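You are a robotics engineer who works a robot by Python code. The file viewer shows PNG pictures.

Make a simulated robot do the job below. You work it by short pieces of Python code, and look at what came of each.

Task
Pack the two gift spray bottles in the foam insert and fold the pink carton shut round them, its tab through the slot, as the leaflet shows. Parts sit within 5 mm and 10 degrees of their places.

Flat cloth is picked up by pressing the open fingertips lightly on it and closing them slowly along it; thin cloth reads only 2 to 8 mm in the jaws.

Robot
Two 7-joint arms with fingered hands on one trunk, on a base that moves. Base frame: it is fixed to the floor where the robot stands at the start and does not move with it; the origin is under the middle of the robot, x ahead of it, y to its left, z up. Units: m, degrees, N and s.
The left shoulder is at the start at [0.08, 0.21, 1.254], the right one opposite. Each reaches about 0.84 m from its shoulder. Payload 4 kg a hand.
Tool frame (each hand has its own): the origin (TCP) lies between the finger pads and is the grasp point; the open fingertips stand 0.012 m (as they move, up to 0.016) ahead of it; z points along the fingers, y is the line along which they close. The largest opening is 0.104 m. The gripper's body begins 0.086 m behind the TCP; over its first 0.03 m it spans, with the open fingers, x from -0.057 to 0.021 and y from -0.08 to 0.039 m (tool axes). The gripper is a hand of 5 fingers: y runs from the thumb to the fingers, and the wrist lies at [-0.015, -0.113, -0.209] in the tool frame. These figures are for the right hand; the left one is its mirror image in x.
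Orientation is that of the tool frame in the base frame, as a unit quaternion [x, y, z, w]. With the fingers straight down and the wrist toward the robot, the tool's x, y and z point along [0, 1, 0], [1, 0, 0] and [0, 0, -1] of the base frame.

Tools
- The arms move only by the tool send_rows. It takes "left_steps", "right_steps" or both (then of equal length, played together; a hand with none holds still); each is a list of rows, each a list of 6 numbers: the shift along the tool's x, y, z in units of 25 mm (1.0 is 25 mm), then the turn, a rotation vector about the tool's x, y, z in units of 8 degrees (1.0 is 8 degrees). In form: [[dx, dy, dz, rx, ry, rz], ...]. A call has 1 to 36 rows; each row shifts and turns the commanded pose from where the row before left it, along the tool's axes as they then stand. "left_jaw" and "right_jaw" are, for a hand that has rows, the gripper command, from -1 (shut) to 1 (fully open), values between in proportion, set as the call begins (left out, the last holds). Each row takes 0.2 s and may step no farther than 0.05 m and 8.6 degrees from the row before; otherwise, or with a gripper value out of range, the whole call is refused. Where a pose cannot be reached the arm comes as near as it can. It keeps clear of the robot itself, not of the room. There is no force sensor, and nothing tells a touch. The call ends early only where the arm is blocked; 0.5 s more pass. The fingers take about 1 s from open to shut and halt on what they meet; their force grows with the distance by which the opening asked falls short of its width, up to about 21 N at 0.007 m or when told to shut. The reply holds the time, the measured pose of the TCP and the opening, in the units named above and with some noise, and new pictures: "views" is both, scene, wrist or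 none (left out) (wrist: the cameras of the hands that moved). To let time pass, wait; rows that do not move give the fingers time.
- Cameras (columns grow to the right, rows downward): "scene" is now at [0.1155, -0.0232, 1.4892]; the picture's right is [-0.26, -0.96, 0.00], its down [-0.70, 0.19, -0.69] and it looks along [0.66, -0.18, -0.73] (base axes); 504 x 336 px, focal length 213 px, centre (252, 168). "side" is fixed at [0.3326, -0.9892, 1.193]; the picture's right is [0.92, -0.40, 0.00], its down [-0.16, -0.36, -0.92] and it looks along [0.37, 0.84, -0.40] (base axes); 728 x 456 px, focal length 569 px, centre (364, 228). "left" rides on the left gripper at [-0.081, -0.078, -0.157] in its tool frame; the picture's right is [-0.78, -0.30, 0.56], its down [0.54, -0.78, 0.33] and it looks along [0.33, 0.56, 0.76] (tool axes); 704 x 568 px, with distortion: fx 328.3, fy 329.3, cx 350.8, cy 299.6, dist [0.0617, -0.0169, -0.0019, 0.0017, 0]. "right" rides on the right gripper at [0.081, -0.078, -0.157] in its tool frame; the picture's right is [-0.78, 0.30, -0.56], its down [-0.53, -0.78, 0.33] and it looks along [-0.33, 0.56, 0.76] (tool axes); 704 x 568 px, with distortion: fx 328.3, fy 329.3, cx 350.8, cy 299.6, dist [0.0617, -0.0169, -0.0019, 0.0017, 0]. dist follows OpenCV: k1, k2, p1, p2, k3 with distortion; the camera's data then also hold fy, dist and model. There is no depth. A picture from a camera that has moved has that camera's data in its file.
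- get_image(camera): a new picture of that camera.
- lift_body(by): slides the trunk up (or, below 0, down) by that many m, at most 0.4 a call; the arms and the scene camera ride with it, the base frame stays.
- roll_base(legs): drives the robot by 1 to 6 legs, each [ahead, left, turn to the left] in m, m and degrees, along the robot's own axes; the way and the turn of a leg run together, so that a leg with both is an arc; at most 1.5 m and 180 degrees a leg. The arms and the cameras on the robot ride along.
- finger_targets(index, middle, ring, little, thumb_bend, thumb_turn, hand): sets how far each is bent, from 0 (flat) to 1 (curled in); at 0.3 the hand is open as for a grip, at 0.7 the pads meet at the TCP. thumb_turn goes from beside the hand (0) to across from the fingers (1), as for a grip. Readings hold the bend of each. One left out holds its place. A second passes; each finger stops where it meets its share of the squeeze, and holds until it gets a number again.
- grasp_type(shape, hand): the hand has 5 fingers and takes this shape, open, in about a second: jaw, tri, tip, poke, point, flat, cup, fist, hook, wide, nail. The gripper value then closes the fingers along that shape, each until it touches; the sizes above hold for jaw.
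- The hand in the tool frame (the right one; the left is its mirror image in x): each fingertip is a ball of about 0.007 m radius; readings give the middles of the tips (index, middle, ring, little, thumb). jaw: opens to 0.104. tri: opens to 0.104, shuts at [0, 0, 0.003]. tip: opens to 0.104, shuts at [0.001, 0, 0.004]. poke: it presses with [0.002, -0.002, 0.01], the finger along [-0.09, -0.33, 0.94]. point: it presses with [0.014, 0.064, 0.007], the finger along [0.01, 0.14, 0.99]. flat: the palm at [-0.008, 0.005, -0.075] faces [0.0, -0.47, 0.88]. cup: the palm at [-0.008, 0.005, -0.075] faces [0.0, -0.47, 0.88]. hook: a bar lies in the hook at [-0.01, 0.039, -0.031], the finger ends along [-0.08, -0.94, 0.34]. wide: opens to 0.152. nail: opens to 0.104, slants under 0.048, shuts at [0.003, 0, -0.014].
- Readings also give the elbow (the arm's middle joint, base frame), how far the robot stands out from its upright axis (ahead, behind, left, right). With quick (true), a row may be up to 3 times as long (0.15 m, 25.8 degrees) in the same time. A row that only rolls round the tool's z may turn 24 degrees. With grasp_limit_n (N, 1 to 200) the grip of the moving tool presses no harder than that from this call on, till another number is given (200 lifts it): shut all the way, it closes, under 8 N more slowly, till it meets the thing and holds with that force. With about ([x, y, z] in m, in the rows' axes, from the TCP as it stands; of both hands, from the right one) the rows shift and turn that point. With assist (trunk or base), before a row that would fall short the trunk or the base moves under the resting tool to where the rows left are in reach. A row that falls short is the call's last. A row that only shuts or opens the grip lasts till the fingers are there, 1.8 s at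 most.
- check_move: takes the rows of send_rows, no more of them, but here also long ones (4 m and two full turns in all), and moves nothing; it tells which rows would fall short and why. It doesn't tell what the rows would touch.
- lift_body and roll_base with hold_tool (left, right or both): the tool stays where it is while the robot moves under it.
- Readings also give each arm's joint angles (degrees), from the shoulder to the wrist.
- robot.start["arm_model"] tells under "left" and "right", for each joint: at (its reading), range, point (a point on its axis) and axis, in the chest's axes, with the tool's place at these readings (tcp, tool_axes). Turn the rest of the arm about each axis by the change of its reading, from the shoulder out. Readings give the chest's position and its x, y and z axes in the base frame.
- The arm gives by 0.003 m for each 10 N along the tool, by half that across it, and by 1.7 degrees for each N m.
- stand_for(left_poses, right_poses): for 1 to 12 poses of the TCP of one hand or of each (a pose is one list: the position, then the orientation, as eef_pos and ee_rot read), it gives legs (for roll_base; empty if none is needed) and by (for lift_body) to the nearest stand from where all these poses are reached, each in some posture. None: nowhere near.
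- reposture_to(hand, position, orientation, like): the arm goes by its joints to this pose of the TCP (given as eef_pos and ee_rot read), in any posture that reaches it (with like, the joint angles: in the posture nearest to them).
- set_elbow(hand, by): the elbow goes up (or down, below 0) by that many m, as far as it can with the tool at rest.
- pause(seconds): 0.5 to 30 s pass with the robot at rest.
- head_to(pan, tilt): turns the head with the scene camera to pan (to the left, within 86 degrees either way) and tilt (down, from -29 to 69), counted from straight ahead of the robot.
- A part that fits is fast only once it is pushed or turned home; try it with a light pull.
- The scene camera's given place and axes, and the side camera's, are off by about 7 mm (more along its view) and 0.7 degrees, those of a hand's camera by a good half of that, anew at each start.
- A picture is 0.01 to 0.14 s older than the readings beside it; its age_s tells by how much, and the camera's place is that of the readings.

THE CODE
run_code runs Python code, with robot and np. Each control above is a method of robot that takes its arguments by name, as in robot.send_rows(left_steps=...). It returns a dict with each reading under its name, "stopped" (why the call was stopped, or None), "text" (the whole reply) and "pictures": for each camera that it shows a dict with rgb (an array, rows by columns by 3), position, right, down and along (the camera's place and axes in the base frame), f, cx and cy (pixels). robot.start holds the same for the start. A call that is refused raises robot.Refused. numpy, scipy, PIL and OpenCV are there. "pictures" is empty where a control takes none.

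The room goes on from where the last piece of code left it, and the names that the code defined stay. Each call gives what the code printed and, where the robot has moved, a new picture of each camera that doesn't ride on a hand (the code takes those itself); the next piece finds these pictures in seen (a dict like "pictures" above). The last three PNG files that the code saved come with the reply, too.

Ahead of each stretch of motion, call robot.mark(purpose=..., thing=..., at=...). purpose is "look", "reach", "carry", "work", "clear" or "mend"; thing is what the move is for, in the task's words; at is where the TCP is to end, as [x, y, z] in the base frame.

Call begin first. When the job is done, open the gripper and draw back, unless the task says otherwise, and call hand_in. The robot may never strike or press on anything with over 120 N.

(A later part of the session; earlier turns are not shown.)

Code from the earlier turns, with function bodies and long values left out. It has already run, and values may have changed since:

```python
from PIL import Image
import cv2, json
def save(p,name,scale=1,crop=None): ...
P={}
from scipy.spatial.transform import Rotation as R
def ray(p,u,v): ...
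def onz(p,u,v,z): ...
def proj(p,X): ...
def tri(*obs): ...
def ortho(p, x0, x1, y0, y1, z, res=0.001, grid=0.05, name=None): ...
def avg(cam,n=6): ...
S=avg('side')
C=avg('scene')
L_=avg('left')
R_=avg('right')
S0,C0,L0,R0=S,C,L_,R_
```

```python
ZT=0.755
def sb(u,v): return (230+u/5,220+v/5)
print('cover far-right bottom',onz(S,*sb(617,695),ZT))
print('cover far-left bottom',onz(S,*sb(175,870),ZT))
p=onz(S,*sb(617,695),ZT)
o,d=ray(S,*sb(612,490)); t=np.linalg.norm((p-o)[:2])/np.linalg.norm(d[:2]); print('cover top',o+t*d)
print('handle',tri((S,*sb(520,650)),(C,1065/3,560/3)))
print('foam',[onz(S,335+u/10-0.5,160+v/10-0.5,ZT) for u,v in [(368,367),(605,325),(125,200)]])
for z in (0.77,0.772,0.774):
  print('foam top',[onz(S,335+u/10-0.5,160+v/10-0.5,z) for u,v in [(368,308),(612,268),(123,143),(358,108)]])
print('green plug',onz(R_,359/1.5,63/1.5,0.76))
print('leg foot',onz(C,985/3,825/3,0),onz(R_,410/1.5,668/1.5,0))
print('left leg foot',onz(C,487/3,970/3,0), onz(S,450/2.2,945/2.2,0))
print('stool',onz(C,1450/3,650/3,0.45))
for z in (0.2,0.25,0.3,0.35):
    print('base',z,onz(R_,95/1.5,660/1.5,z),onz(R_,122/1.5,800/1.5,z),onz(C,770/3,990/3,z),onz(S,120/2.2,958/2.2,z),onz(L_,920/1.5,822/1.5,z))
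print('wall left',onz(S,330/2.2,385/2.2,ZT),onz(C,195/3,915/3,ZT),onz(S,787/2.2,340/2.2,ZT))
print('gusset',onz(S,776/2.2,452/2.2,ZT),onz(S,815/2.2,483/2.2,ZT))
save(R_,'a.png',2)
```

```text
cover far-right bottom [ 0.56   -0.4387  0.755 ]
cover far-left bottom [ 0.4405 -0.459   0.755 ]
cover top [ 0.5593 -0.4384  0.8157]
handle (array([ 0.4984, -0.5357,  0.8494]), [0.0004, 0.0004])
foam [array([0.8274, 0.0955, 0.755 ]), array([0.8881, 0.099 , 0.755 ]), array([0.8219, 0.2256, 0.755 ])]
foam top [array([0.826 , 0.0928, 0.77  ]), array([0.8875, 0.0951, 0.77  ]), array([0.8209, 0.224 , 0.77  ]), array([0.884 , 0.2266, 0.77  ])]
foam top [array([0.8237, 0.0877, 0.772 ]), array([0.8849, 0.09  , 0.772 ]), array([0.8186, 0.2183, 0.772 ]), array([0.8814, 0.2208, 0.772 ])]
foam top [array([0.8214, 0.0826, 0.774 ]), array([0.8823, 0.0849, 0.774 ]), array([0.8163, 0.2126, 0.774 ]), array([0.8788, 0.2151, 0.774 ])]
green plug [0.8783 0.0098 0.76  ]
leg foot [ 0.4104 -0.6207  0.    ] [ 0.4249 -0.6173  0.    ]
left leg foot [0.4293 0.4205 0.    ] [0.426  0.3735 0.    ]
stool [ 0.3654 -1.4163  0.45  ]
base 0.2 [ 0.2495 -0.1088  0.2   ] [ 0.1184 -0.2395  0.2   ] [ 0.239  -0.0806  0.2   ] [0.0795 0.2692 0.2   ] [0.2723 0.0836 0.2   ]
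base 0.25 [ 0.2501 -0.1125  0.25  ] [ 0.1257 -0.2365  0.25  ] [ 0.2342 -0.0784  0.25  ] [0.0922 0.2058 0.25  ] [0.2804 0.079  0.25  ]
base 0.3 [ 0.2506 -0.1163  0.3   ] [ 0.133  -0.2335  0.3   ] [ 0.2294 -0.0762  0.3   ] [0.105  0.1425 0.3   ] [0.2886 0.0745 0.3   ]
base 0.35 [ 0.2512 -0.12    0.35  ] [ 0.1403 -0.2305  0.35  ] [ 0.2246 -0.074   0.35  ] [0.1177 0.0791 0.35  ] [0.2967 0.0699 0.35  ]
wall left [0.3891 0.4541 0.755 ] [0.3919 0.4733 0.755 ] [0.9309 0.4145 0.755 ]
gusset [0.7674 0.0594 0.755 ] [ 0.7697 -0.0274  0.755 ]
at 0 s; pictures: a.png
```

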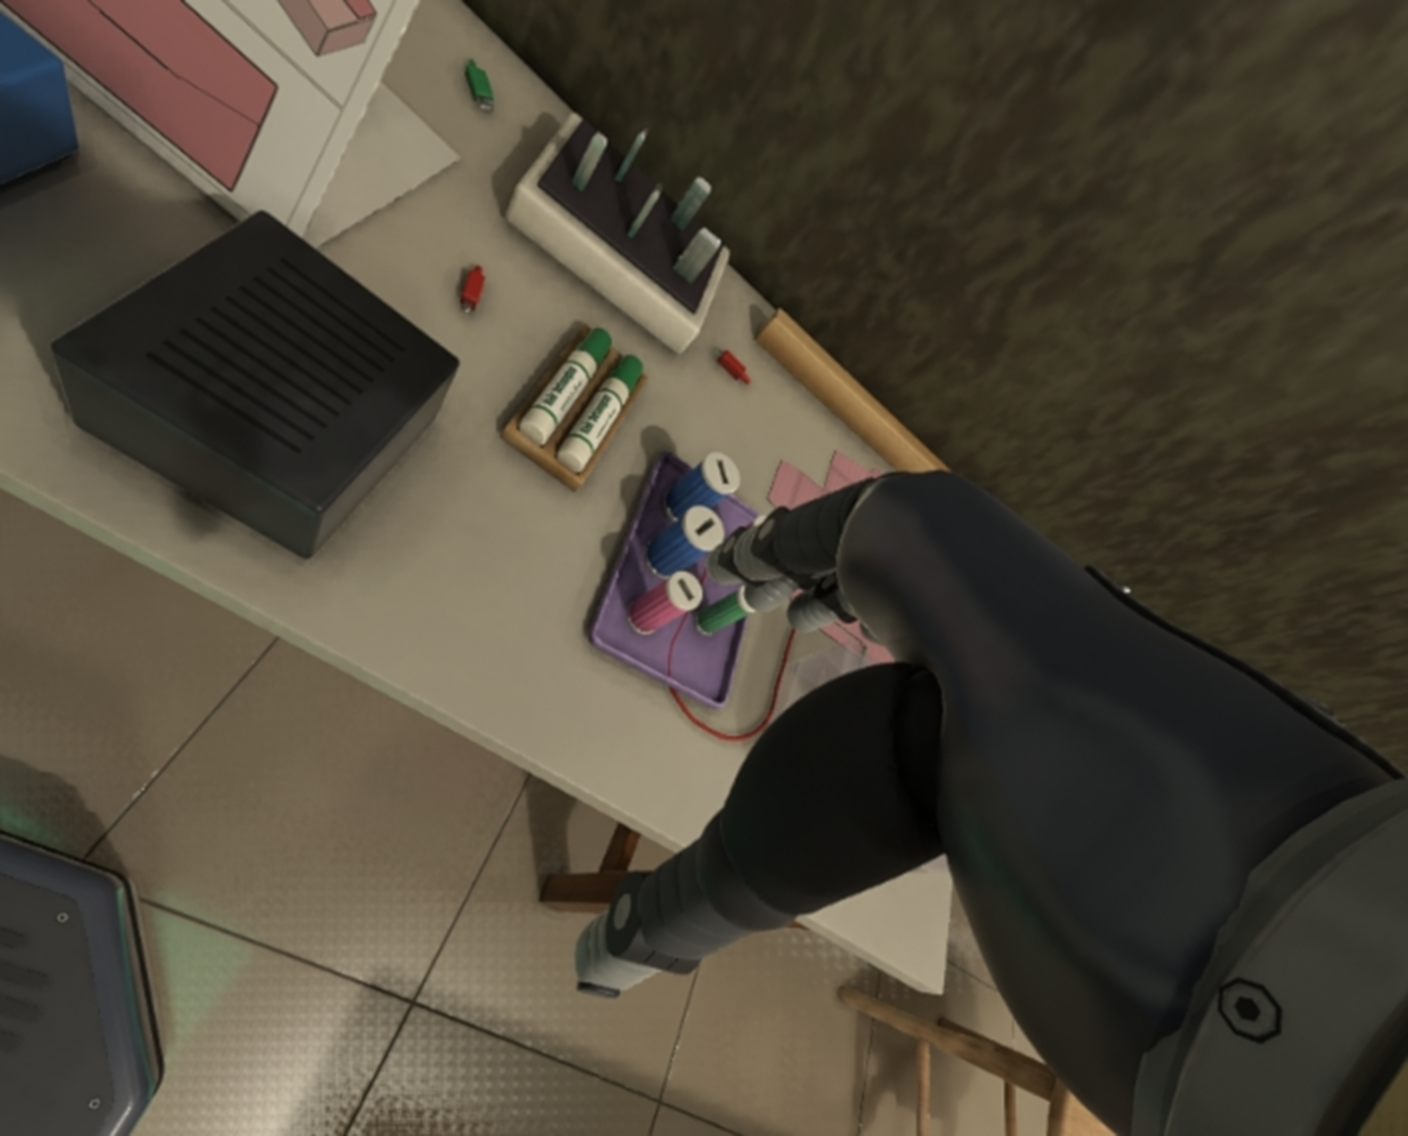

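```python
AM=robot.start['arm_model']
def rotm(ax,a):
    ax=np.array(ax,float);ax/=np.linalg.norm(ax)
    K=np.array([[0,-ax[2],ax[1]],[ax[2],0,-ax[0]],[-ax[1],ax[0],0]])
    return np.eye(3)+np.sin(a)*K+(1-np.cos(a))*K@K
def fk(side,q):
    m=AM[side];Rm=np.eye(3);t=np.zeros(3);pts=[];axs=[]
    for i in range(7):
        p=np.array(m['point'][i]);a=np.array(m['axis'][i])
        pts.append(Rm@p+t);axs.append(Rm@a)
        Ri=rotm(a,np.radians(q[i]-m['at'][i]))
        t=Rm@(p-Ri@p)+t;Rm=Rm@Ri
    return Rm@np.array(m['tcp'])+t, Rm@np.array(m['tool_axes']).T, np.array(pts),np.array(axs)
for s in ('left','right'):
    p,Rm,pts,axs=fk(s,robot.start[s+'_joint angles'])
    print(p,Rm, (pts[5]-p)@Rm,(pts[6]-p)@Rm, axs[6]@Rm)
    p,Rm,pts,axs=fk(s,[0]*7);print('zero',p,Rm,pts,axs)
im=S['rgb'].copy()
ch=np.array(robot.start['chest position'])
for s in ('left','right'):
    p,Rm,pts,axs=fk(s,robot.start[s+'_joint angles'])
    Q=[pts[3]+ch,pts[5]+ch,pts[6]+ch,p+ch]+[p+ch+Rm@np.array(t) for t in robot.start[s+'_fingertips']]
    for u,v in proj(S,Q):
        cv2.circle(im,(int(round(u)),int(round(v))),1,(255,0,0),-1)
save(im,'a.png',5,(0,0,280,190))
```

```text
[ 0.5004  0.0784 -0.2565] [[ 0.0001  1.      0.003 ]
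 [ 1.     -0.0001 -0.0014]
 [-0.0014  0.003  -1.    ]] [ 0.015  -0.1135 -0.2092] [ 0.0149 -0.0714 -0.1533] [-0.     -0.6018 -0.7987]
zero [ 0.044   0.1953 -0.8352] [[-0.      0.7998 -0.6002]
 [ 1.     -0.0002 -0.0003]
 [-0.0003 -0.6002 -0.7998]] [[ 0.0774  0.2105  0.0702]
 [ 0.0776  0.2105  0.0002]
 [ 0.0777  0.2105 -0.0898]
 [ 0.0582  0.2104 -0.2999]
 [ 0.0784  0.2103 -0.3958]
 [ 0.0787  0.2103 -0.5997]
 [ 0.0789  0.2102 -0.6698]] [[-0.0019  0.0004  1.    ]
 [-0.     -1.      0.0004]
 [-0.0019  0.0004  1.    ]
 [-0.0001 -1.      0.0004]
 [-0.0019  0.0003  1.    ]
 [-0.0001 -1.      0.0003]
 [-0.0019  0.0003  1.    ]]
[ 0.3353 -0.26   -0.2375] [[ 0.0017  1.      0.0046]
 [ 1.     -0.0017 -0.0007]
 [-0.0006  0.0046 -1.    ]] [-0.0149 -0.1135 -0.2093] [-0.0149 -0.0714 -0.1533] [-0.      0.6018  0.7986]
zero [ 0.044  -0.1949 -0.8351] [[ 0.0001  0.7998 -0.6003]
 [ 1.     -0.0003 -0.0003]
 [-0.0004 -0.6003 -0.7998]] [[ 0.0774 -0.2095  0.0703]
 [ 0.0776 -0.2095  0.0003]
 [ 0.0778 -0.2095 -0.0897]
 [ 0.0582 -0.2096 -0.2997]
 [ 0.0785 -0.2096 -0.3956]
 [ 0.0788 -0.2097 -0.5996]
 [ 0.0789 -0.2097 -0.6696]] [[ 0.0019 -0.0004 -1.    ]
 [ 0.     -1.      0.0004]
 [ 0.0019 -0.0004 -1.    ]
 [ 0.     -1.      0.0004]
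 [ 0.002  -0.0004 -1.    ]
 [ 0.0001 -1.      0.0004]
 [ 0.0019 -0.0004 -1.    ]]
at 0 s; pictures: a.png
```

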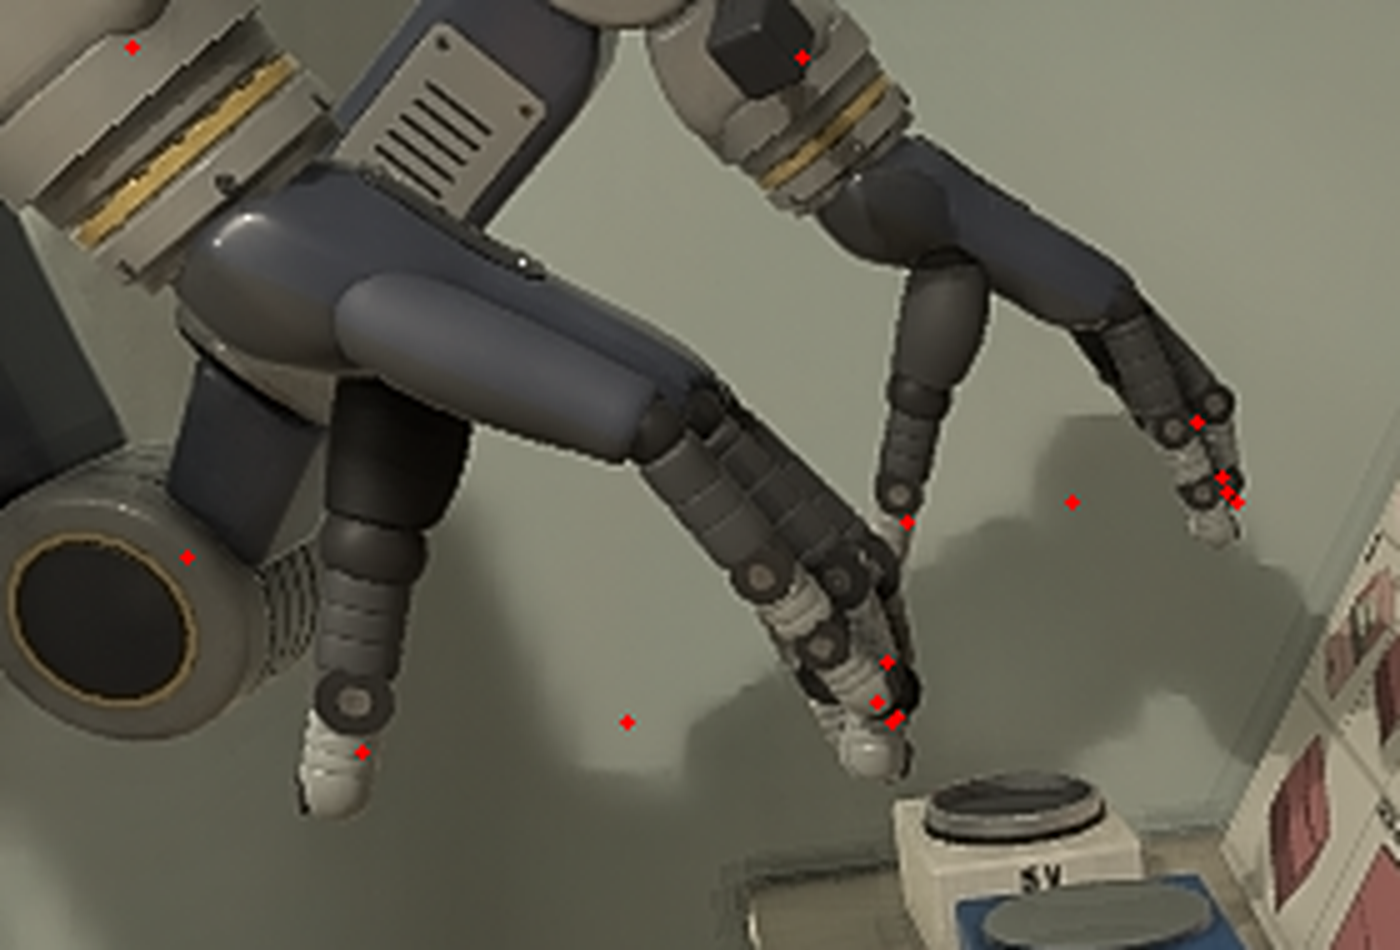

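```python
from scipy.optimize import least_squares, minimize
def Rz(d): return rotm([0,0,1],np.radians(d))
def Rx(d): return rotm([1,0,0],np.radians(d))
def Ry(d): return rotm([0,1,0],np.radians(d))
RSTD=np.array([[0,1,0],[1,0,0],[0,0,-1.]]).T
def ori(yaw=0,pitch=0,roll=0):
    # yaw about base z; pitch about tool x (+: thumb lower, wrist lower/back); roll about tool y (+: wrist toward tool -x)
    return Rz(yaw)@RSTD@Rx(-pitch)@Ry(roll)
W=np.array([-0.015,-0.113,-0.209])
print(ori(0,20,0)@W,ori(0,0,20)@W)
def seg(a,b,n): return [a+(b-a)*t for t in np.linspace(0,1,n)]
def hand_spheres(side):
    s=1 if side=='right' else -1
    L=[([-0.015,-0.071,-0.153],0.043),([-0.015,-0.045,-0.125],0.038),([0.0,-0.01,-0.095],0.022),([-0.035,-0.01,-0.095],0.022),
       ([0.008,0.03,-0.068],0.016),([-0.015,0.03,-0.068],0.016),([-0.043,0.025,-0.075],0.015),([0.0,-0.05,-0.075],0.018),([0,-0.055,-0.04],0.012),
       ([0.081,-0.078,-0.157],0.025),([0.05,-0.08,-0.16],0.012)]
    return np.array([[s*c[0],c[1],c[2]] for c,r in L]),np.array([r for c,r in L])
HS={s:hand_spheres(s) for s in ('left','right')}
def arm_spheres(side,q,base):
    bx,by,h,cz=base
    p,Rm,pts,axs=fk(side,q);B=Rz(h);o=np.array([bx,by,cz])
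    Pn=seg(pts[1],pts[3],5)+seg(pts[3],pts[5],8)+[pts[5]+axs[5]*0.025,pts[5]-axs[5]*0.025,pts[3]+axs[3]*0.025,pts[3]-axs[3]*0.025]
    r=[0.055]*5+[0.048]*8+[0.047,0.047,0.055,0.055]
    Pn=np.vstack([np.array(Pn),p+HS[side][0]@Rm.T]);r=np.r_[r,HS[side][1]]
    return Pn@B.T+o,r,B@p+o,B@Rm
def dbox(Pn,c,h,Rb=np.eye(3)):
    d=np.abs((Pn-c)@Rb)-h
    return np.linalg.norm(np.maximum(d,0),axis=1)+np.minimum(d.max(1),0)
def bx_(x0,x1,y0,y1,z0,z1): return (np.array([x0+x1,y0+y1,z0+z1])/2,np.array([x1-x0,y1-y0,z1-z0])/2,np.eye(3))
OB={'wall':bx_(0.935,2,-2,2,0,3),'lwall':bx_(-2,2,0.45,1,0,3),'table':bx_(0.375,0.94,-0.69,0.46,0.68,0.758),
 'leaf':(np.array([0.668,0.2,0.89]),np.array([0.003,0.22,0.155]),Ry(30)),
 'gusset':(np.array([0.70,0.2,0.80]),np.array([0.045,0.14,0.13]),Ry(-20)),
 'pinbase':bx_(0.77,0.925,-0.245,-0.065,0.75,0.797),'pins':bx_(0.79,0.9,-0.215,-0.085,0.75,0.85),
 'psu':bx_(0.42,0.56,-0.125,0.0,0.75,0.825),'spools':bx_(0.49,0.64,-0.37,-0.27,0.75,0.83),
 'cover':bx_(0.435,0.565,-0.64,-0.435,0.75,0.82),'handle':bx_(0.488,0.51,-0.57,-0.5,0.75,0.86),'fence':bx_(0.866,0.895,-0.68,-0.305,0.75,0.785)}
def clear(Pn,r):
    return {k:float((dbox(Pn,*b)-r).min()) for k,b in OB.items()}
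def ik(side,pos,Rt,base,q0,wclear=0,margin=0.06):
    rg=np.array(AM[side]['range'])
    def f(q):
        Pn,r,p,Rm=arm_spheres(side,q,base)
        e=[(p-pos)*100,R.from_matrix(Rm@Rt.T).as_rotvec()*30,(q-q0)*0.0003]
        if wclear:
            for k in ('wall','leaf','pins','table'):
                e.append(np.maximum(0,margin-(dbox(Pn,*OB[k])-r))*wclear)
        return np.concatenate(e)
    s=least_squares(f,np.clip(q0,rg[:,0]+3.1,rg[:,1]-3.1),bounds=(rg[:,0]+3,rg[:,1]-3),max_nfev=60)
    Pn,r,p,Rm=arm_spheres(side,s.x,base)
    return s.x,np.linalg.norm(p-pos),np.degrees(np.linalg.norm(R.from_matrix(Rm@Rt.T).as_rotvec())),clear(Pn,r)
qR0=np.array(robot.start['right_joint angles']);qL0=np.array(robot.start['left_joint angles'])
import time
t0=time.time()
for name,pos,Rt in [('wide90',[0.855,0.16,0.755],ori(90,0,0)),('wide90r',[0.855,0.16,0.755],ori(90,0,-10)),('pinch',[0.855,0.115,0.768],ori(25,0,35))]:
  for base in [(0.15,-0.15,30,1.15),(0.18,-0.2,45,1.1),(0.2,-0.2,60,1.1),(0.2,-0.1,60,1.1),(0.2,-0.15,80,1.1)]:
    q,e,a,c=ik('right',np.array(pos),Rt,base,qR0,wclear=3)
    print(name,base,q.round(0),round(e,4),round(a,1),{k:round(v,3) for k,v in c.items() if v<0.06})
print(time.time()-t0)
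```

```text
[-0.1777 -0.015   0.1577] [-0.113  -0.0856  0.1913]
wide90 (0.15, -0.15, 30, 1.15) [  0.  72. -72.   5. 107. -50. -72.] 0.0501 6.4 {'table': 0.037, 'leaf': -0.028, 'gusset': -0.014}
wide90 (0.18, -0.2, 45, 1.1) [ 12.  76. -73.   5. 106. -57. -66.] 0.0076 1.0 {'wall': 0.018, 'table': 0.026, 'leaf': -0.01, 'gusset': 0.029}
wide90 (0.2, -0.2, 60, 1.1) [ 47.  66. -66.  41.  84. -59. -48.] 0.0002 0.0 {'wall': 0.002, 'table': 0.025, 'leaf': 0.027, 'gusset': 0.038}
wide90 (0.2, -0.1, 60, 1.1) [   8.   78.  101.   58.  -49.  -82. -106.] 0.0002 0.0 {'wall': 0.012, 'table': 0.025, 'leaf': -0.036, 'gusset': 0.024}
wide90 (0.2, -0.15, 80, 1.1) [  30.   80.  105.   61.  -52.  -84. -111.] 0.0004 0.0 {'wall': 0.01, 'table': 0.025, 'leaf': -0.035, 'gusset': 0.031}
wide90r (0.15, -0.15, 30, 1.15) [ -1.  72. -74.   5. 106. -44. -75.] 0.0317 3.7 {'table': 0.032, 'leaf': -0.039, 'gusset': -0.024}
wide90r (0.18, -0.2, 45, 1.1) [ 19.  73. -74.  23.  93. -48. -56.] 0.0001 0.0 {'wall': 0.036, 'table': 0.024, 'leaf': -0.006, 'gusset': 0.008}
wide90r (0.2, -0.2, 60, 1.1) [ 52.  66. -75.  53.  76. -51. -41.] 0.0001 0.0 {'wall': 0.034, 'table': 0.024, 'leaf': 0.02, 'gusset': 0.008}
wide90r (0.2, -0.1, 60, 1.1) [ 72.  63. -80.  69.  78. -54. -44.] 0.0001 0.0 {'wall': 0.035, 'table': 0.024, 'leaf': 0.015, 'gusset': 0.008}
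wide90r (0.2, -0.15, 80, 1.1) [  22.   62.   80.   72.  -22.  -89. -105.] 0.0 0.0 {'wall': 0.036, 'table': 0.024, 'leaf': -0.051, 'gusset': -0.023}
pinch (0.15, -0.15, 30, 1.15) [ 11.  61. -44.  19.  78. -37.  -3.] 0.0002 0.0 {'wall': 0.009, 'table': 0.031, 'leaf': 0.037, 'gusset': 0.051, 'pins': 0.02}
pinch (0.18, -0.2, 45, 1.1) [ 28.  46. -27.  54.  42. -52.  19.] 0.0002 0.0 {'wall': 0.009, 'table': 0.031, 'leaf': 0.034, 'gusset': 0.051, 'pins': 0.026, 'psu': 0.054, 'spools': 0.001}
pinch (0.2, -0.2, 60, 1.1) [ 67.  43. -57.  72.  50. -50.  30.] 0.0002 0.0 {'wall': 0.009, 'table': 0.031, 'leaf': 0.033, 'gusset': 0.051, 'pins': 0.026, 'spools': -0.023}
pinch (0.2, -0.1, 60, 1.1) [ 91.  48. -76.  81.  66. -48.  23.] 0.0002 0.0 {'wall': 0.009, 'table': 0.031, 'leaf': 0.034, 'gusset': 0.051, 'pins': 0.027, 'spools': -0.004}
pinch (0.2, -0.15, 80, 1.1) [104.  33. -49.  82.  55. -64.   9.] 0.0002 0.0 {'wall': 0.009, 'table': 0.019, 'leaf': 0.035, 'gusset': 0.051, 'pins': 0.023, 'psu': -0.016, 'spools': 0.012}
9.82153606414795
at 0 s; pictures: none, as the robot has not moved
```

```python
from scipy.spatial.transform import Slerp, RotationSpline
from scipy.interpolate import PchipInterpolator, CubicSpline
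last=robot.start
def pose(side,r=None):
    r=r or last
    return np.array(r[side+'_eef_pos'],float),R.from_quat(r[side+'_ee_rot']).as_matrix()
CMD={s:pose(s) for s in ('left','right')}
def rows_from(start,poses):
    p,Rm=start;rows=[]
    for p2,R2 in poses:
        rows.append([float(x) for x in np.r_[Rm.T@(p2-p)/0.025,np.degrees(R.from_matrix(Rm.T@R2).as_rotvec())/8]])
        p,Rm=p2,R2
    return rows
def path(start,wps,v=0.035,w=7.0,n=None,ease=True):
    # smooth path through waypoints [(p,R),...]; v m/row, w deg/row peak
    K=[start]+[(np.array(p,float),Rm) for p,Rm in wps]
    d=[max(np.linalg.norm(b[0]-a[0])/v,np.degrees(R.from_matrix(a[1].T@b[1]).magnitude())/w,1e-3) for a,b in zip(K[:-1],K[1:])]
    s=np.r_[0,np.cumsum(d)]
    Pf=PchipInterpolator(s,np.array([k[0] for k in K]));Sl=Slerp(s,R.from_matrix([k[1] for k in K]))
    N=n or max(1,int(np.ceil(s[-1]*1.0+(1.5 if ease and s[-1]>1.5 else 0))))
    while True:
        wts=np.ones(N)
        if ease and N>=4: wts[0]=0.5;wts[-1]=0.35;wts[-2]=0.75
        t=np.clip(np.cumsum(wts)/wts.sum()*s[-1],0,s[-1])
        out=[(Pf(x),Sl(x).as_matrix()) for x in t]
        rr=np.array(rows_from(start,out))
        if n or (np.linalg.norm(rr[:,:3],axis=1).max()*0.025<0.049 and np.linalg.norm(rr[:,3:],axis=1).max()*8<8.5): return out
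        N+=1
def report(r,sides=('left','right')):
    print('t',r['t'],'stopped',r['stopped'])
    for s in sides:
        p,Rm=pose(s,r)
        print(s,p,'err',((p-CMD[s][0])*1000).round(1),np.degrees(R.from_matrix(Rm@CMD[s][1].T).as_rotvec()).round(1),'gap',r[s+'_finger_gap'],'q',r[s+'_joint angles'])
def play(left=None,right=None,lj=None,rj=None,views='none',quiet=False,**kw):
    global last
    n=max(len(left or []),len(right or []))
    ps={'left':left,'right':right}
    for s in ps:
        if ps[s]: ps[s]=list(ps[s])+[ps[s][-1]]*(n-len(ps[s]))
    for i in range(0,n,36):
        a=dict(kw)
        for s,j in (('left',lj),('right',rj)):
            if ps[s]:
                a[s+'_steps']=rows_from(CMD[s],ps[s][i:i+36])
                if j is not None: a[s+'_jaw']=float(j)
        if views!='none': a['views']=views
        last=robot.send_rows(**a)
        for s in ps:
            if ps[s]: CMD[s]=ps[s][i:i+36][-1]
        if last['stopped']:
            print(last['text']);break
    if not quiet: report(last,[s for s in ps if ps[s]])
    return last
def sync(*sides):
    for s in sides or ('left','right'): CMD[s]=pose(s)
def chk(side,poses):
    r=robot.check_move(**{side+'_steps':rows_from(CMD[side],poses)});print(r['text'][:600]);return r
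tgt=np.array([0.41,0.27,1.03])
q=dict(L_);q['position']=L_['position']+tgt-CMD['left'][0]
print(proj(q,[[0.59,-0.01,0.757],[0.74,-0.013,1.02],[0.75,0.41,1.02],[0.6,0.41,0.757]]))
pl=path(CMD['left'],[(tgt,ori(0,0,0))])
chk('left',pl)
```

```text
[[ 620.0317  159.6148]
 [ 509.0104 -153.4874]
 [ 194.9768  182.3189]
 [ 344.11    331.0894]]
every row is in reach
left fingertips at the last pose, as now bent (base frame): [[0.466, 0.264, 1.027], [0.467, 0.281, 1.026], [0.468, 0.298, 1.03], [0.465, 0.314, 1.049], [0.349, 0.271, 1.028]]
at 0 s; pictures: scene, side
```

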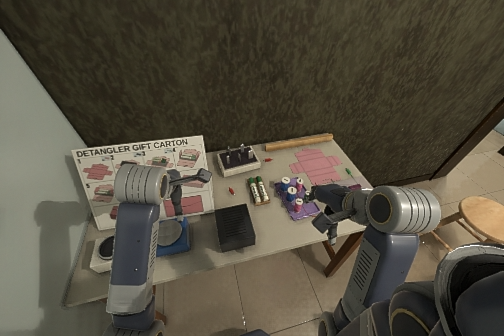

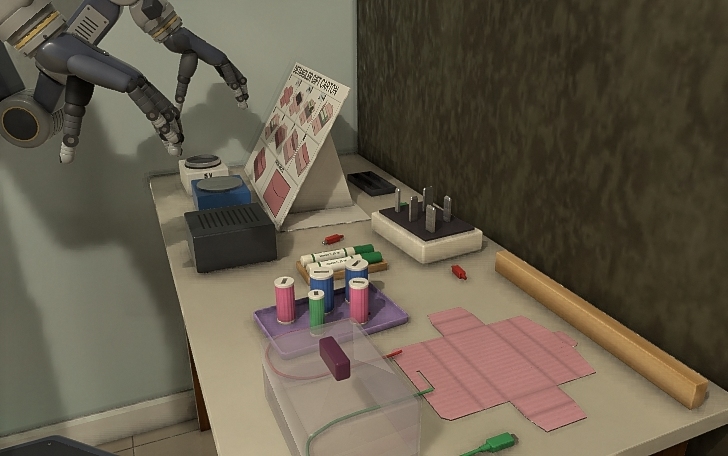

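```python
CAMT={}
for s,p in (('left',L0),('right',R0)):
    tp,tR=pose(s,robot.start)
    CAMT[s]=(tR.T@(p['position']-tp),tR.T@np.stack([p['right'],p['down'],p['along']],1))
    print(CAMT[s])
def cam_at(side,p,Rm):
    q=dict(L0 if side=='left' else R0);q['position']=p+Rm@CAMT[side][0]
    M=Rm@CAMT[side][1];q['right'],q['down'],q['along']=M.T
    return q
hm=np.array([(0,400),(110,320),(230,245),(280,258),(345,275),(345,300),(280,330),(330,400),(410,470),(410,505),(340,490),(225,440),(130,568),(0,568)],np.float32)
G=np.array([[0.59+0.15*a,-0.01+0.42*b,0.757+0.264*a] for a in np.linspace(0.05,0.85,6) for b in np.linspace(0.02,0.98,8)])
res=[]
for x in (0.38,0.42,0.46):
 for y in (0.2,0.25,0.3):
  for z in (0.92,0.96,1.0,1.04):
   for yaw in (-15,0,15,30):
    for pit in (0,10,20,30,40):
        c=cam_at('left',np.array([x,y,z]),ori(yaw,pit,0));uv=proj(c,G)
        ok=[(0<u<704 and 0<v<568 and cv2.pointPolygonTest(hm,(float(u),float(v)),False)<0) for u,v in uv]
        res.append((np.mean(ok),cv2.contourArea(cv2.convexHull(uv.astype(np.float32))),x,y,z,yaw,pit))
res.sort(reverse=True)
for r in res[:15]:print(r)
```

```text
(array([-0.0807, -0.0783, -0.1571]), array([[-0.7766,  0.5345,  0.3333],
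       [-0.2954, -0.7765,  0.5566],
       [ 0.5563,  0.3338,  0.761 ]]))
(array([ 0.0794, -0.0777, -0.1553]), array([[-0.7778, -0.5329, -0.333 ],
       [ 0.2958, -0.7781,  0.5542],
       [-0.5545,  0.3327,  0.7629]]))
(np.float64(0.9791666666666666), 72582.07444745729, 0.38, 0.2, 0.96, 15, 30)
(np.float64(0.9791666666666666), 60927.528359307325, 0.38, 0.2, 1.04, 15, 20)
(np.float64(0.9791666666666666), 59572.613181197084, 0.38, 0.25, 1.04, 0, 40)
(np.float64(0.9791666666666666), 54539.029678393155, 0.38, 0.25, 1.04, 0, 30)
(np.float64(0.9583333333333334), 77201.17933370668, 0.42, 0.2, 1.0, 15, 20)
(np.float64(0.9583333333333334), 76738.4202555418, 0.38, 0.2, 0.96, 15, 20)
(np.float64(0.9583333333333334), 76681.9952616715, 0.38, 0.25, 1.04, 15, 10)
(np.float64(0.9583333333333334), 74746.27103295753, 0.38, 0.2, 0.92, 15, 40)
(np.float64(0.9583333333333334), 71210.43412784429, 0.42, 0.3, 1.04, 0, 10)
(np.float64(0.9583333333333334), 70755.11781875466, 0.38, 0.3, 0.96, 0, 30)
(np.float64(0.9583333333333334), 70314.51389723801, 0.42, 0.3, 1.04, 0, 20)
(np.float64(0.9583333333333334), 68587.05832617189, 0.42, 0.2, 1.04, 15, 20)
(np.float64(0.9583333333333334), 68383.0797538053, 0.42, 0.2, 1.04, 15, 10)
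(np.float64(0.9583333333333334), 68097.76148781081, 0.38, 0.2, 1.0, 15, 20)
(np.float64(0.9583333333333334), 67377.23443197321, 0.38, 0.3, 1.0, 0, 20)
at 0 s; pictures: none, as the robot has not moved
```

```python
tgt=np.array([0.41,0.21,1.0])
pl=path(CMD['left'],[(tgt,ori(15,22,0))])
robot.mark(purpose='look',thing='leaflet',at=list(map(float,tgt)))
play(left=pl)
L1=avg('left',8)
save(L1,'a.png',2)
C1=avg('scene');S1=avg('side')
```

```text
t 2.5 stopped None
left [0.4099 0.208  0.9994] err [-0.1 -2.  -0.6] [-0.1  0.1  0.1] gap 0.1036 q [-9.0, -12.9, -3.9, 137.1, -25.7, -70.1, 24.0]
at 2 s; pictures: scene, side, a.png
```

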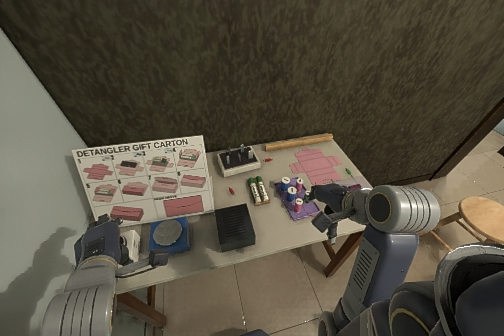

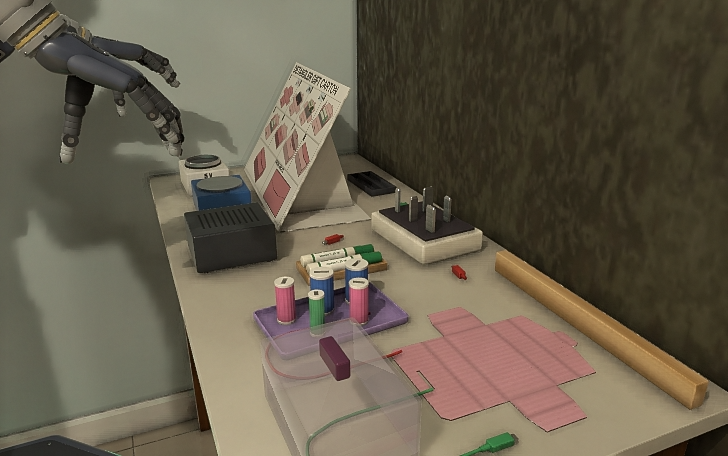

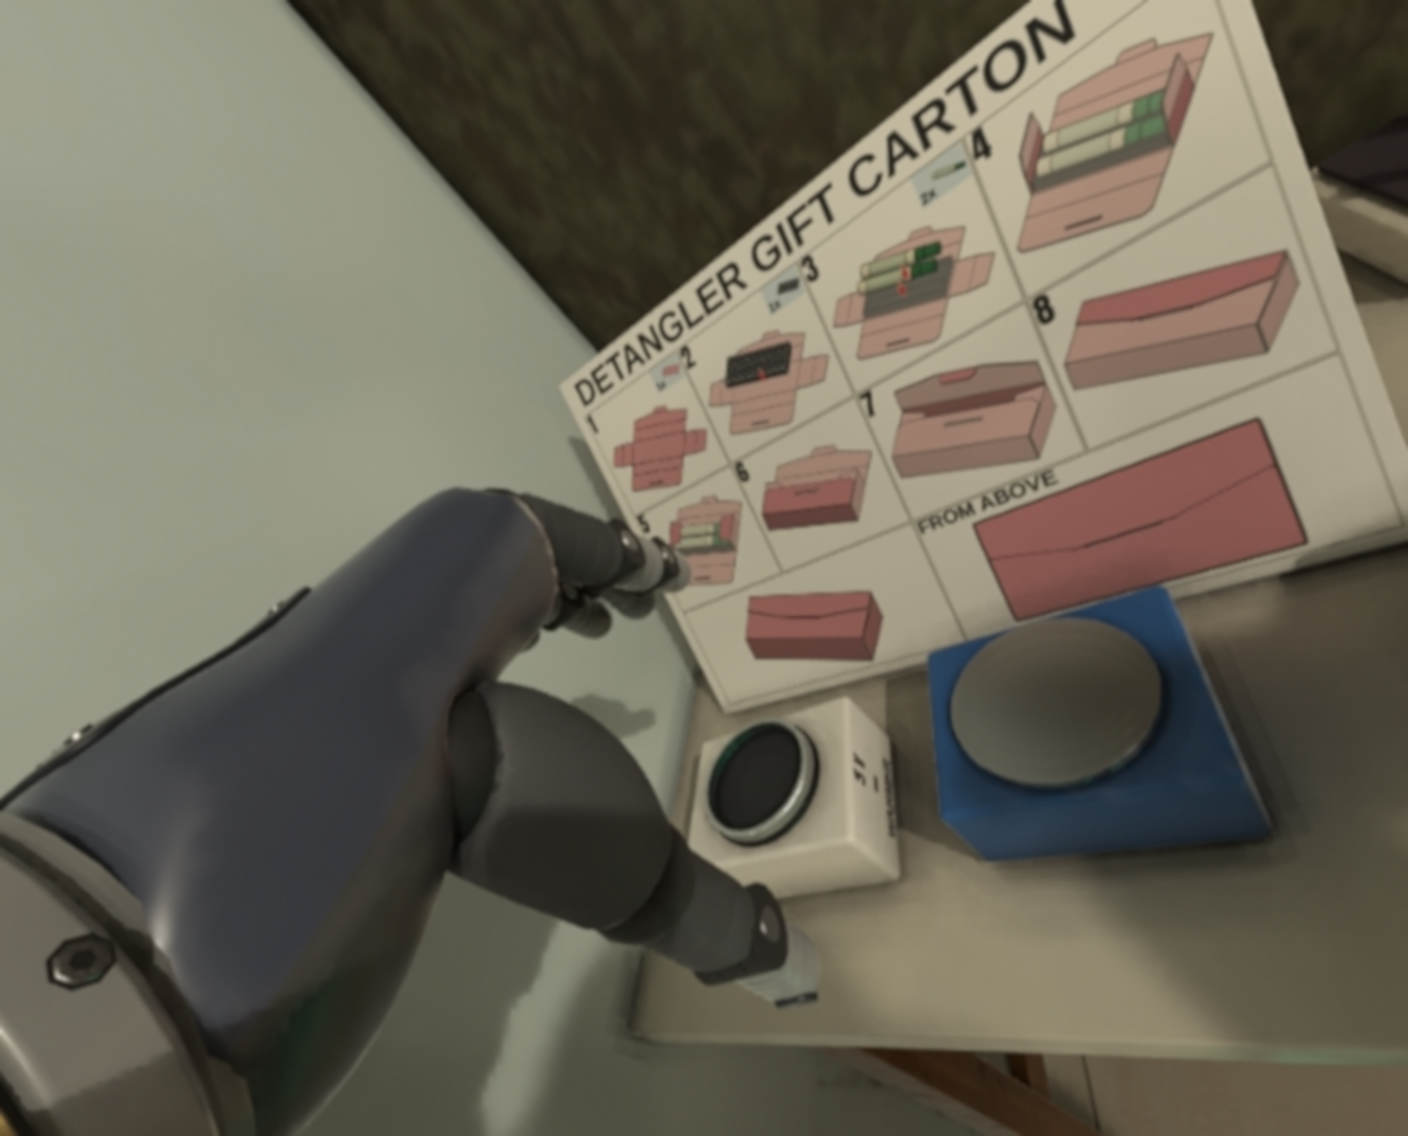

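```python
save(L1,'a.png',6,(420,110,670,260))
save(L1,'b.png',7,(295,130,470,340))
save(L1,'c.png',7,(405,0,630,190))
```

```text
at 2 s; pictures: a.png, b.png, c.png
```

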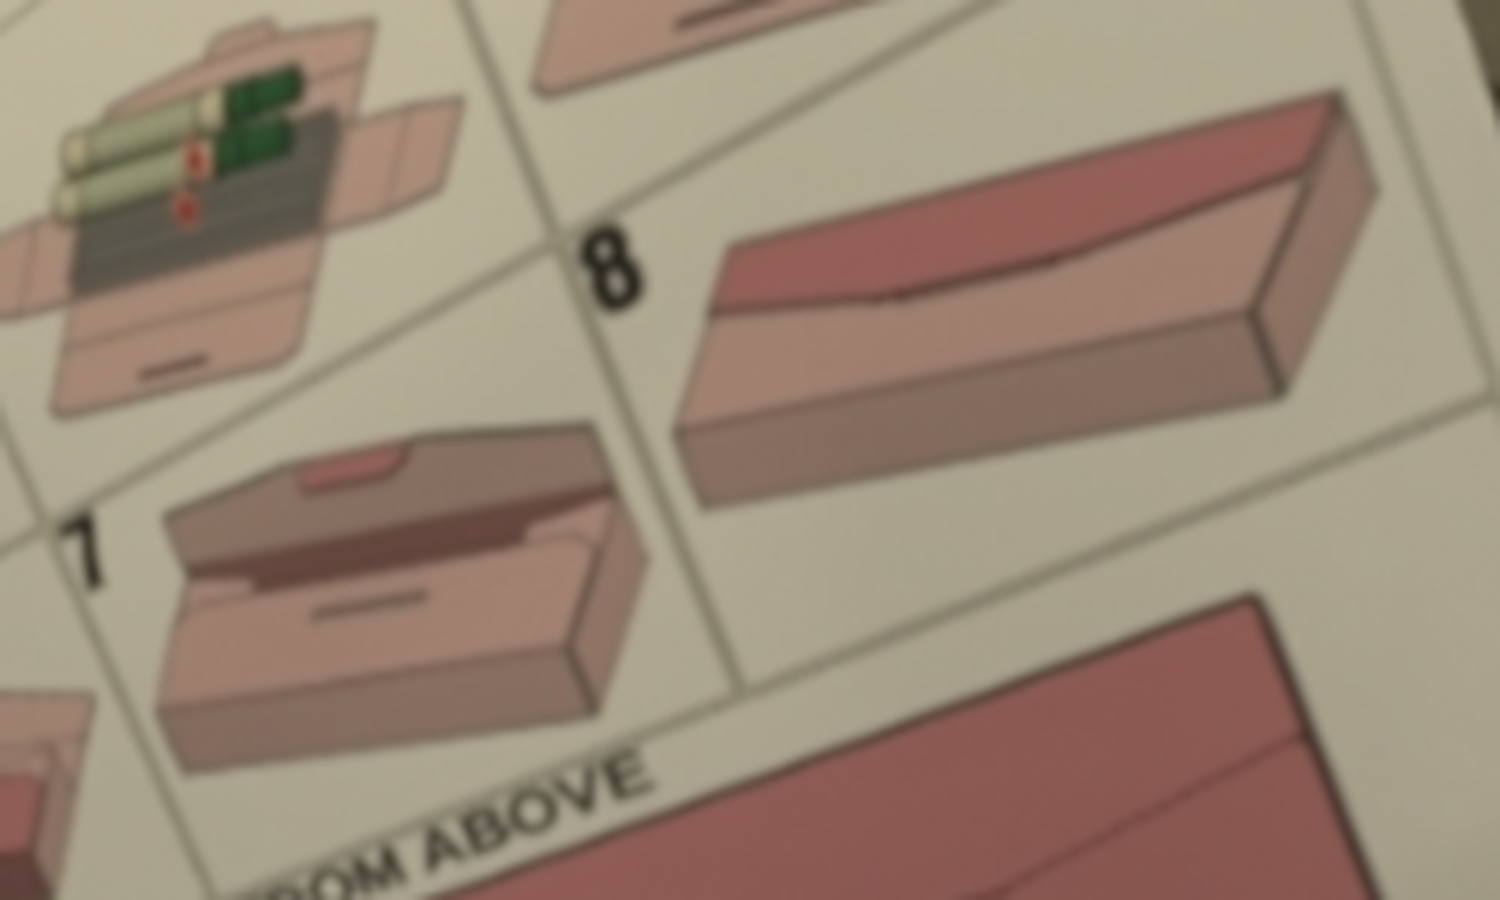

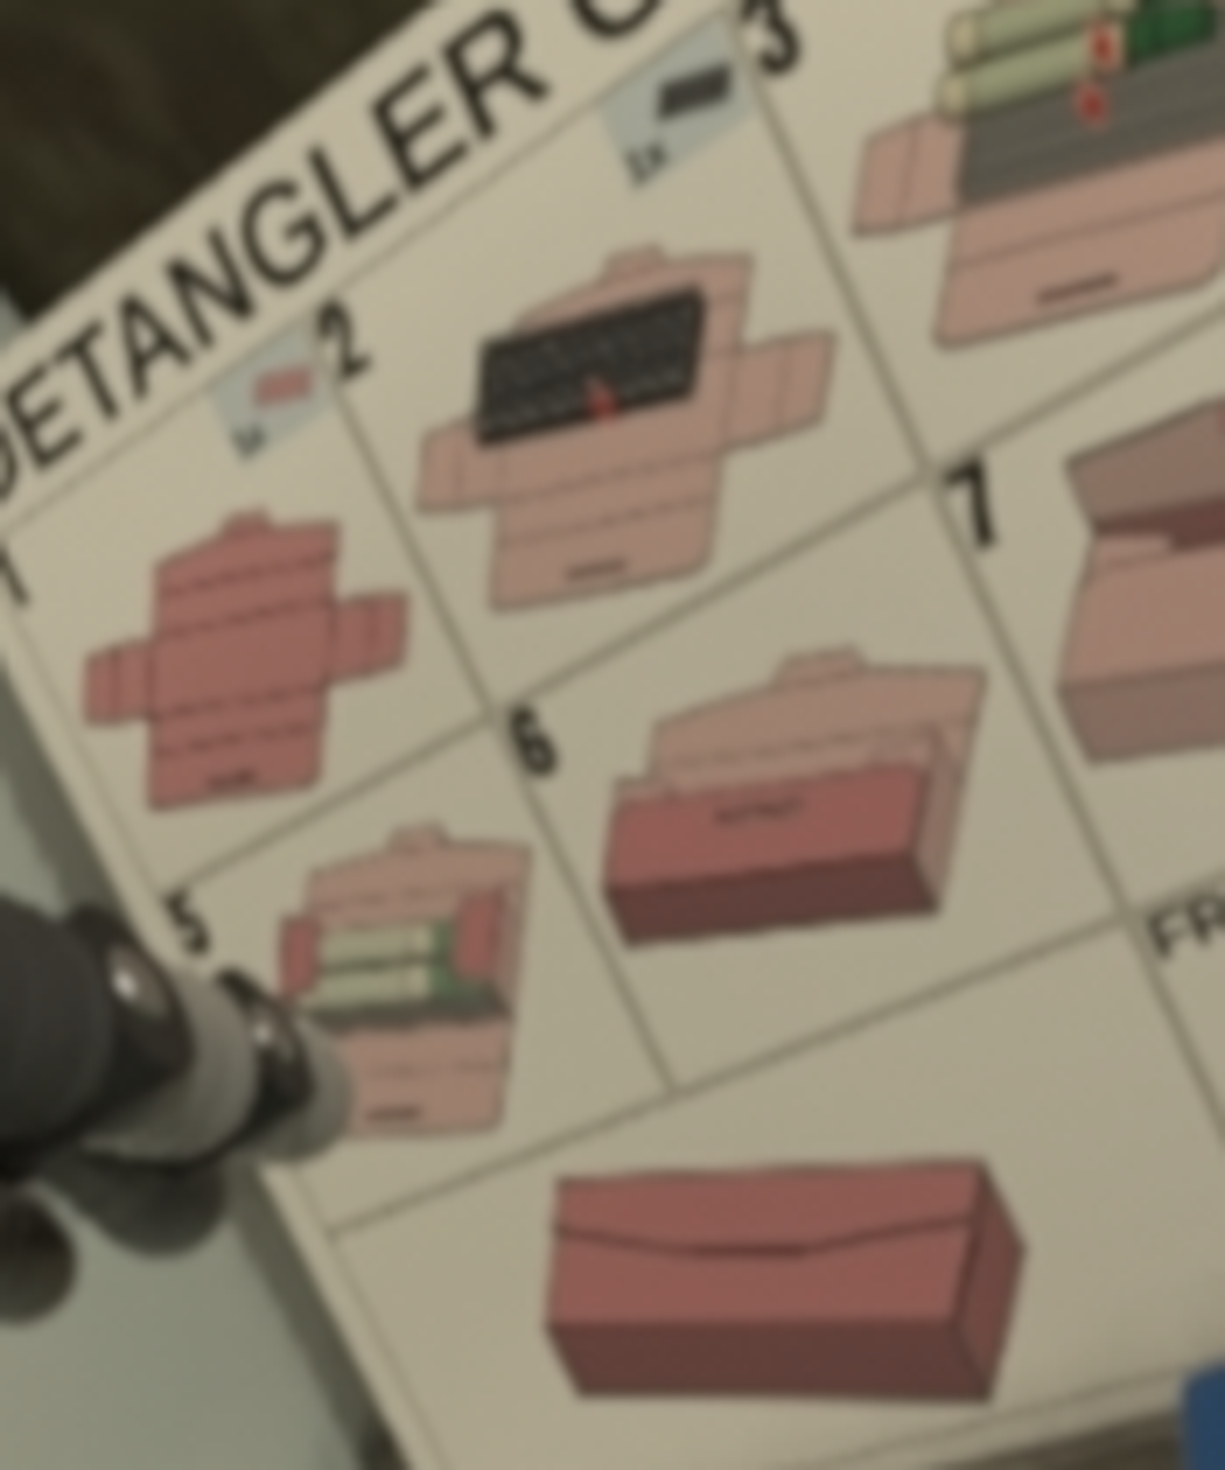

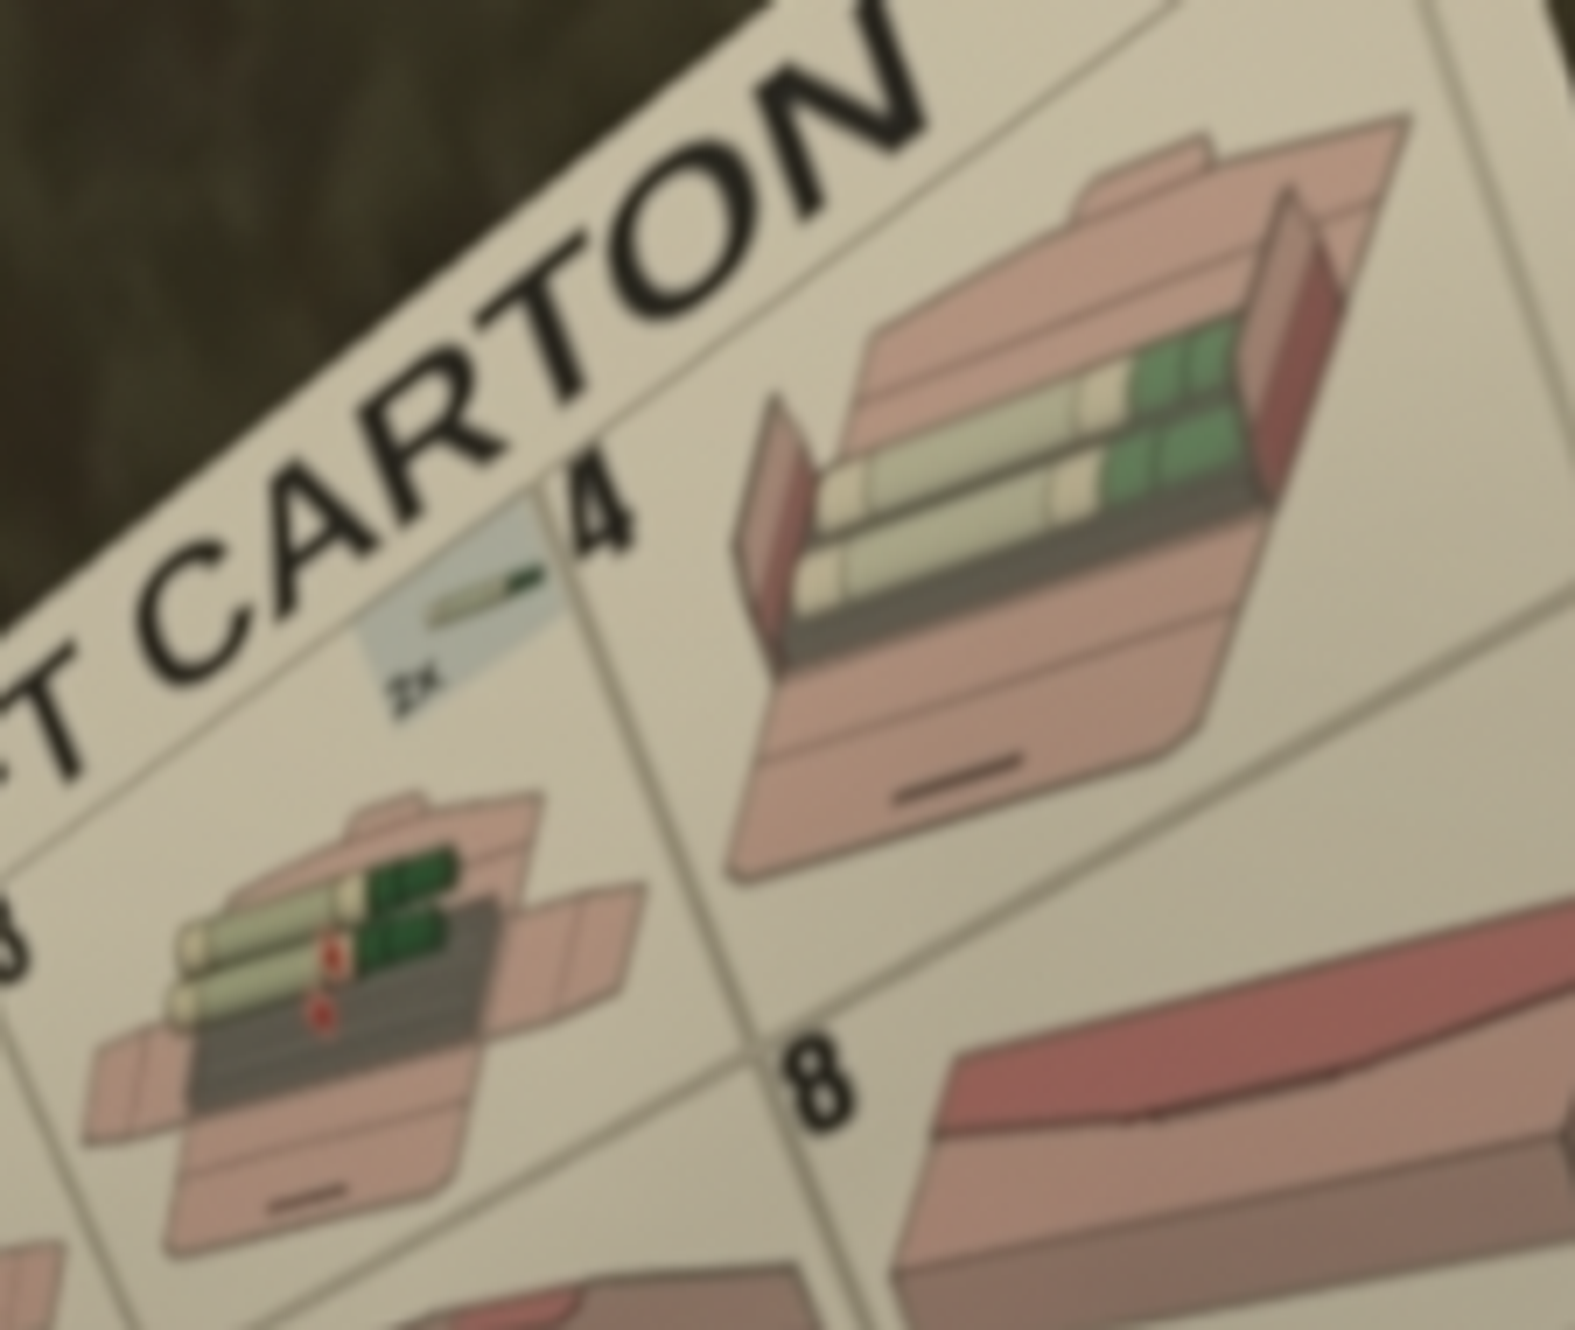

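```python
robot.mark(purpose='reach',thing='foam insert',at=[0.855,0.12,0.77])
last=robot.grasp_type(shape='tip',hand='right')
print(last['right_fingertips'],last['right_bend'],last['right_finger_gap'])
S2=avg('side');R2=avg('right')
save(S2,'a.png',6,(0,0,220,190));save(R2,'b.png',1.5)
```

```text
[[0.0012, 0.0579, 0.0026], [-0.0093, -0.0035, -0.0416], [-0.025, -0.0082, -0.0502], [-0.0377, -0.0091, -0.0562], [0.0001, -0.0583, 0.0018]] [0.31, 0.9, 0.92, 0.92, 0.3, 0.97] 0.103
at 3 s; pictures: scene, side, a.png, b.png
```

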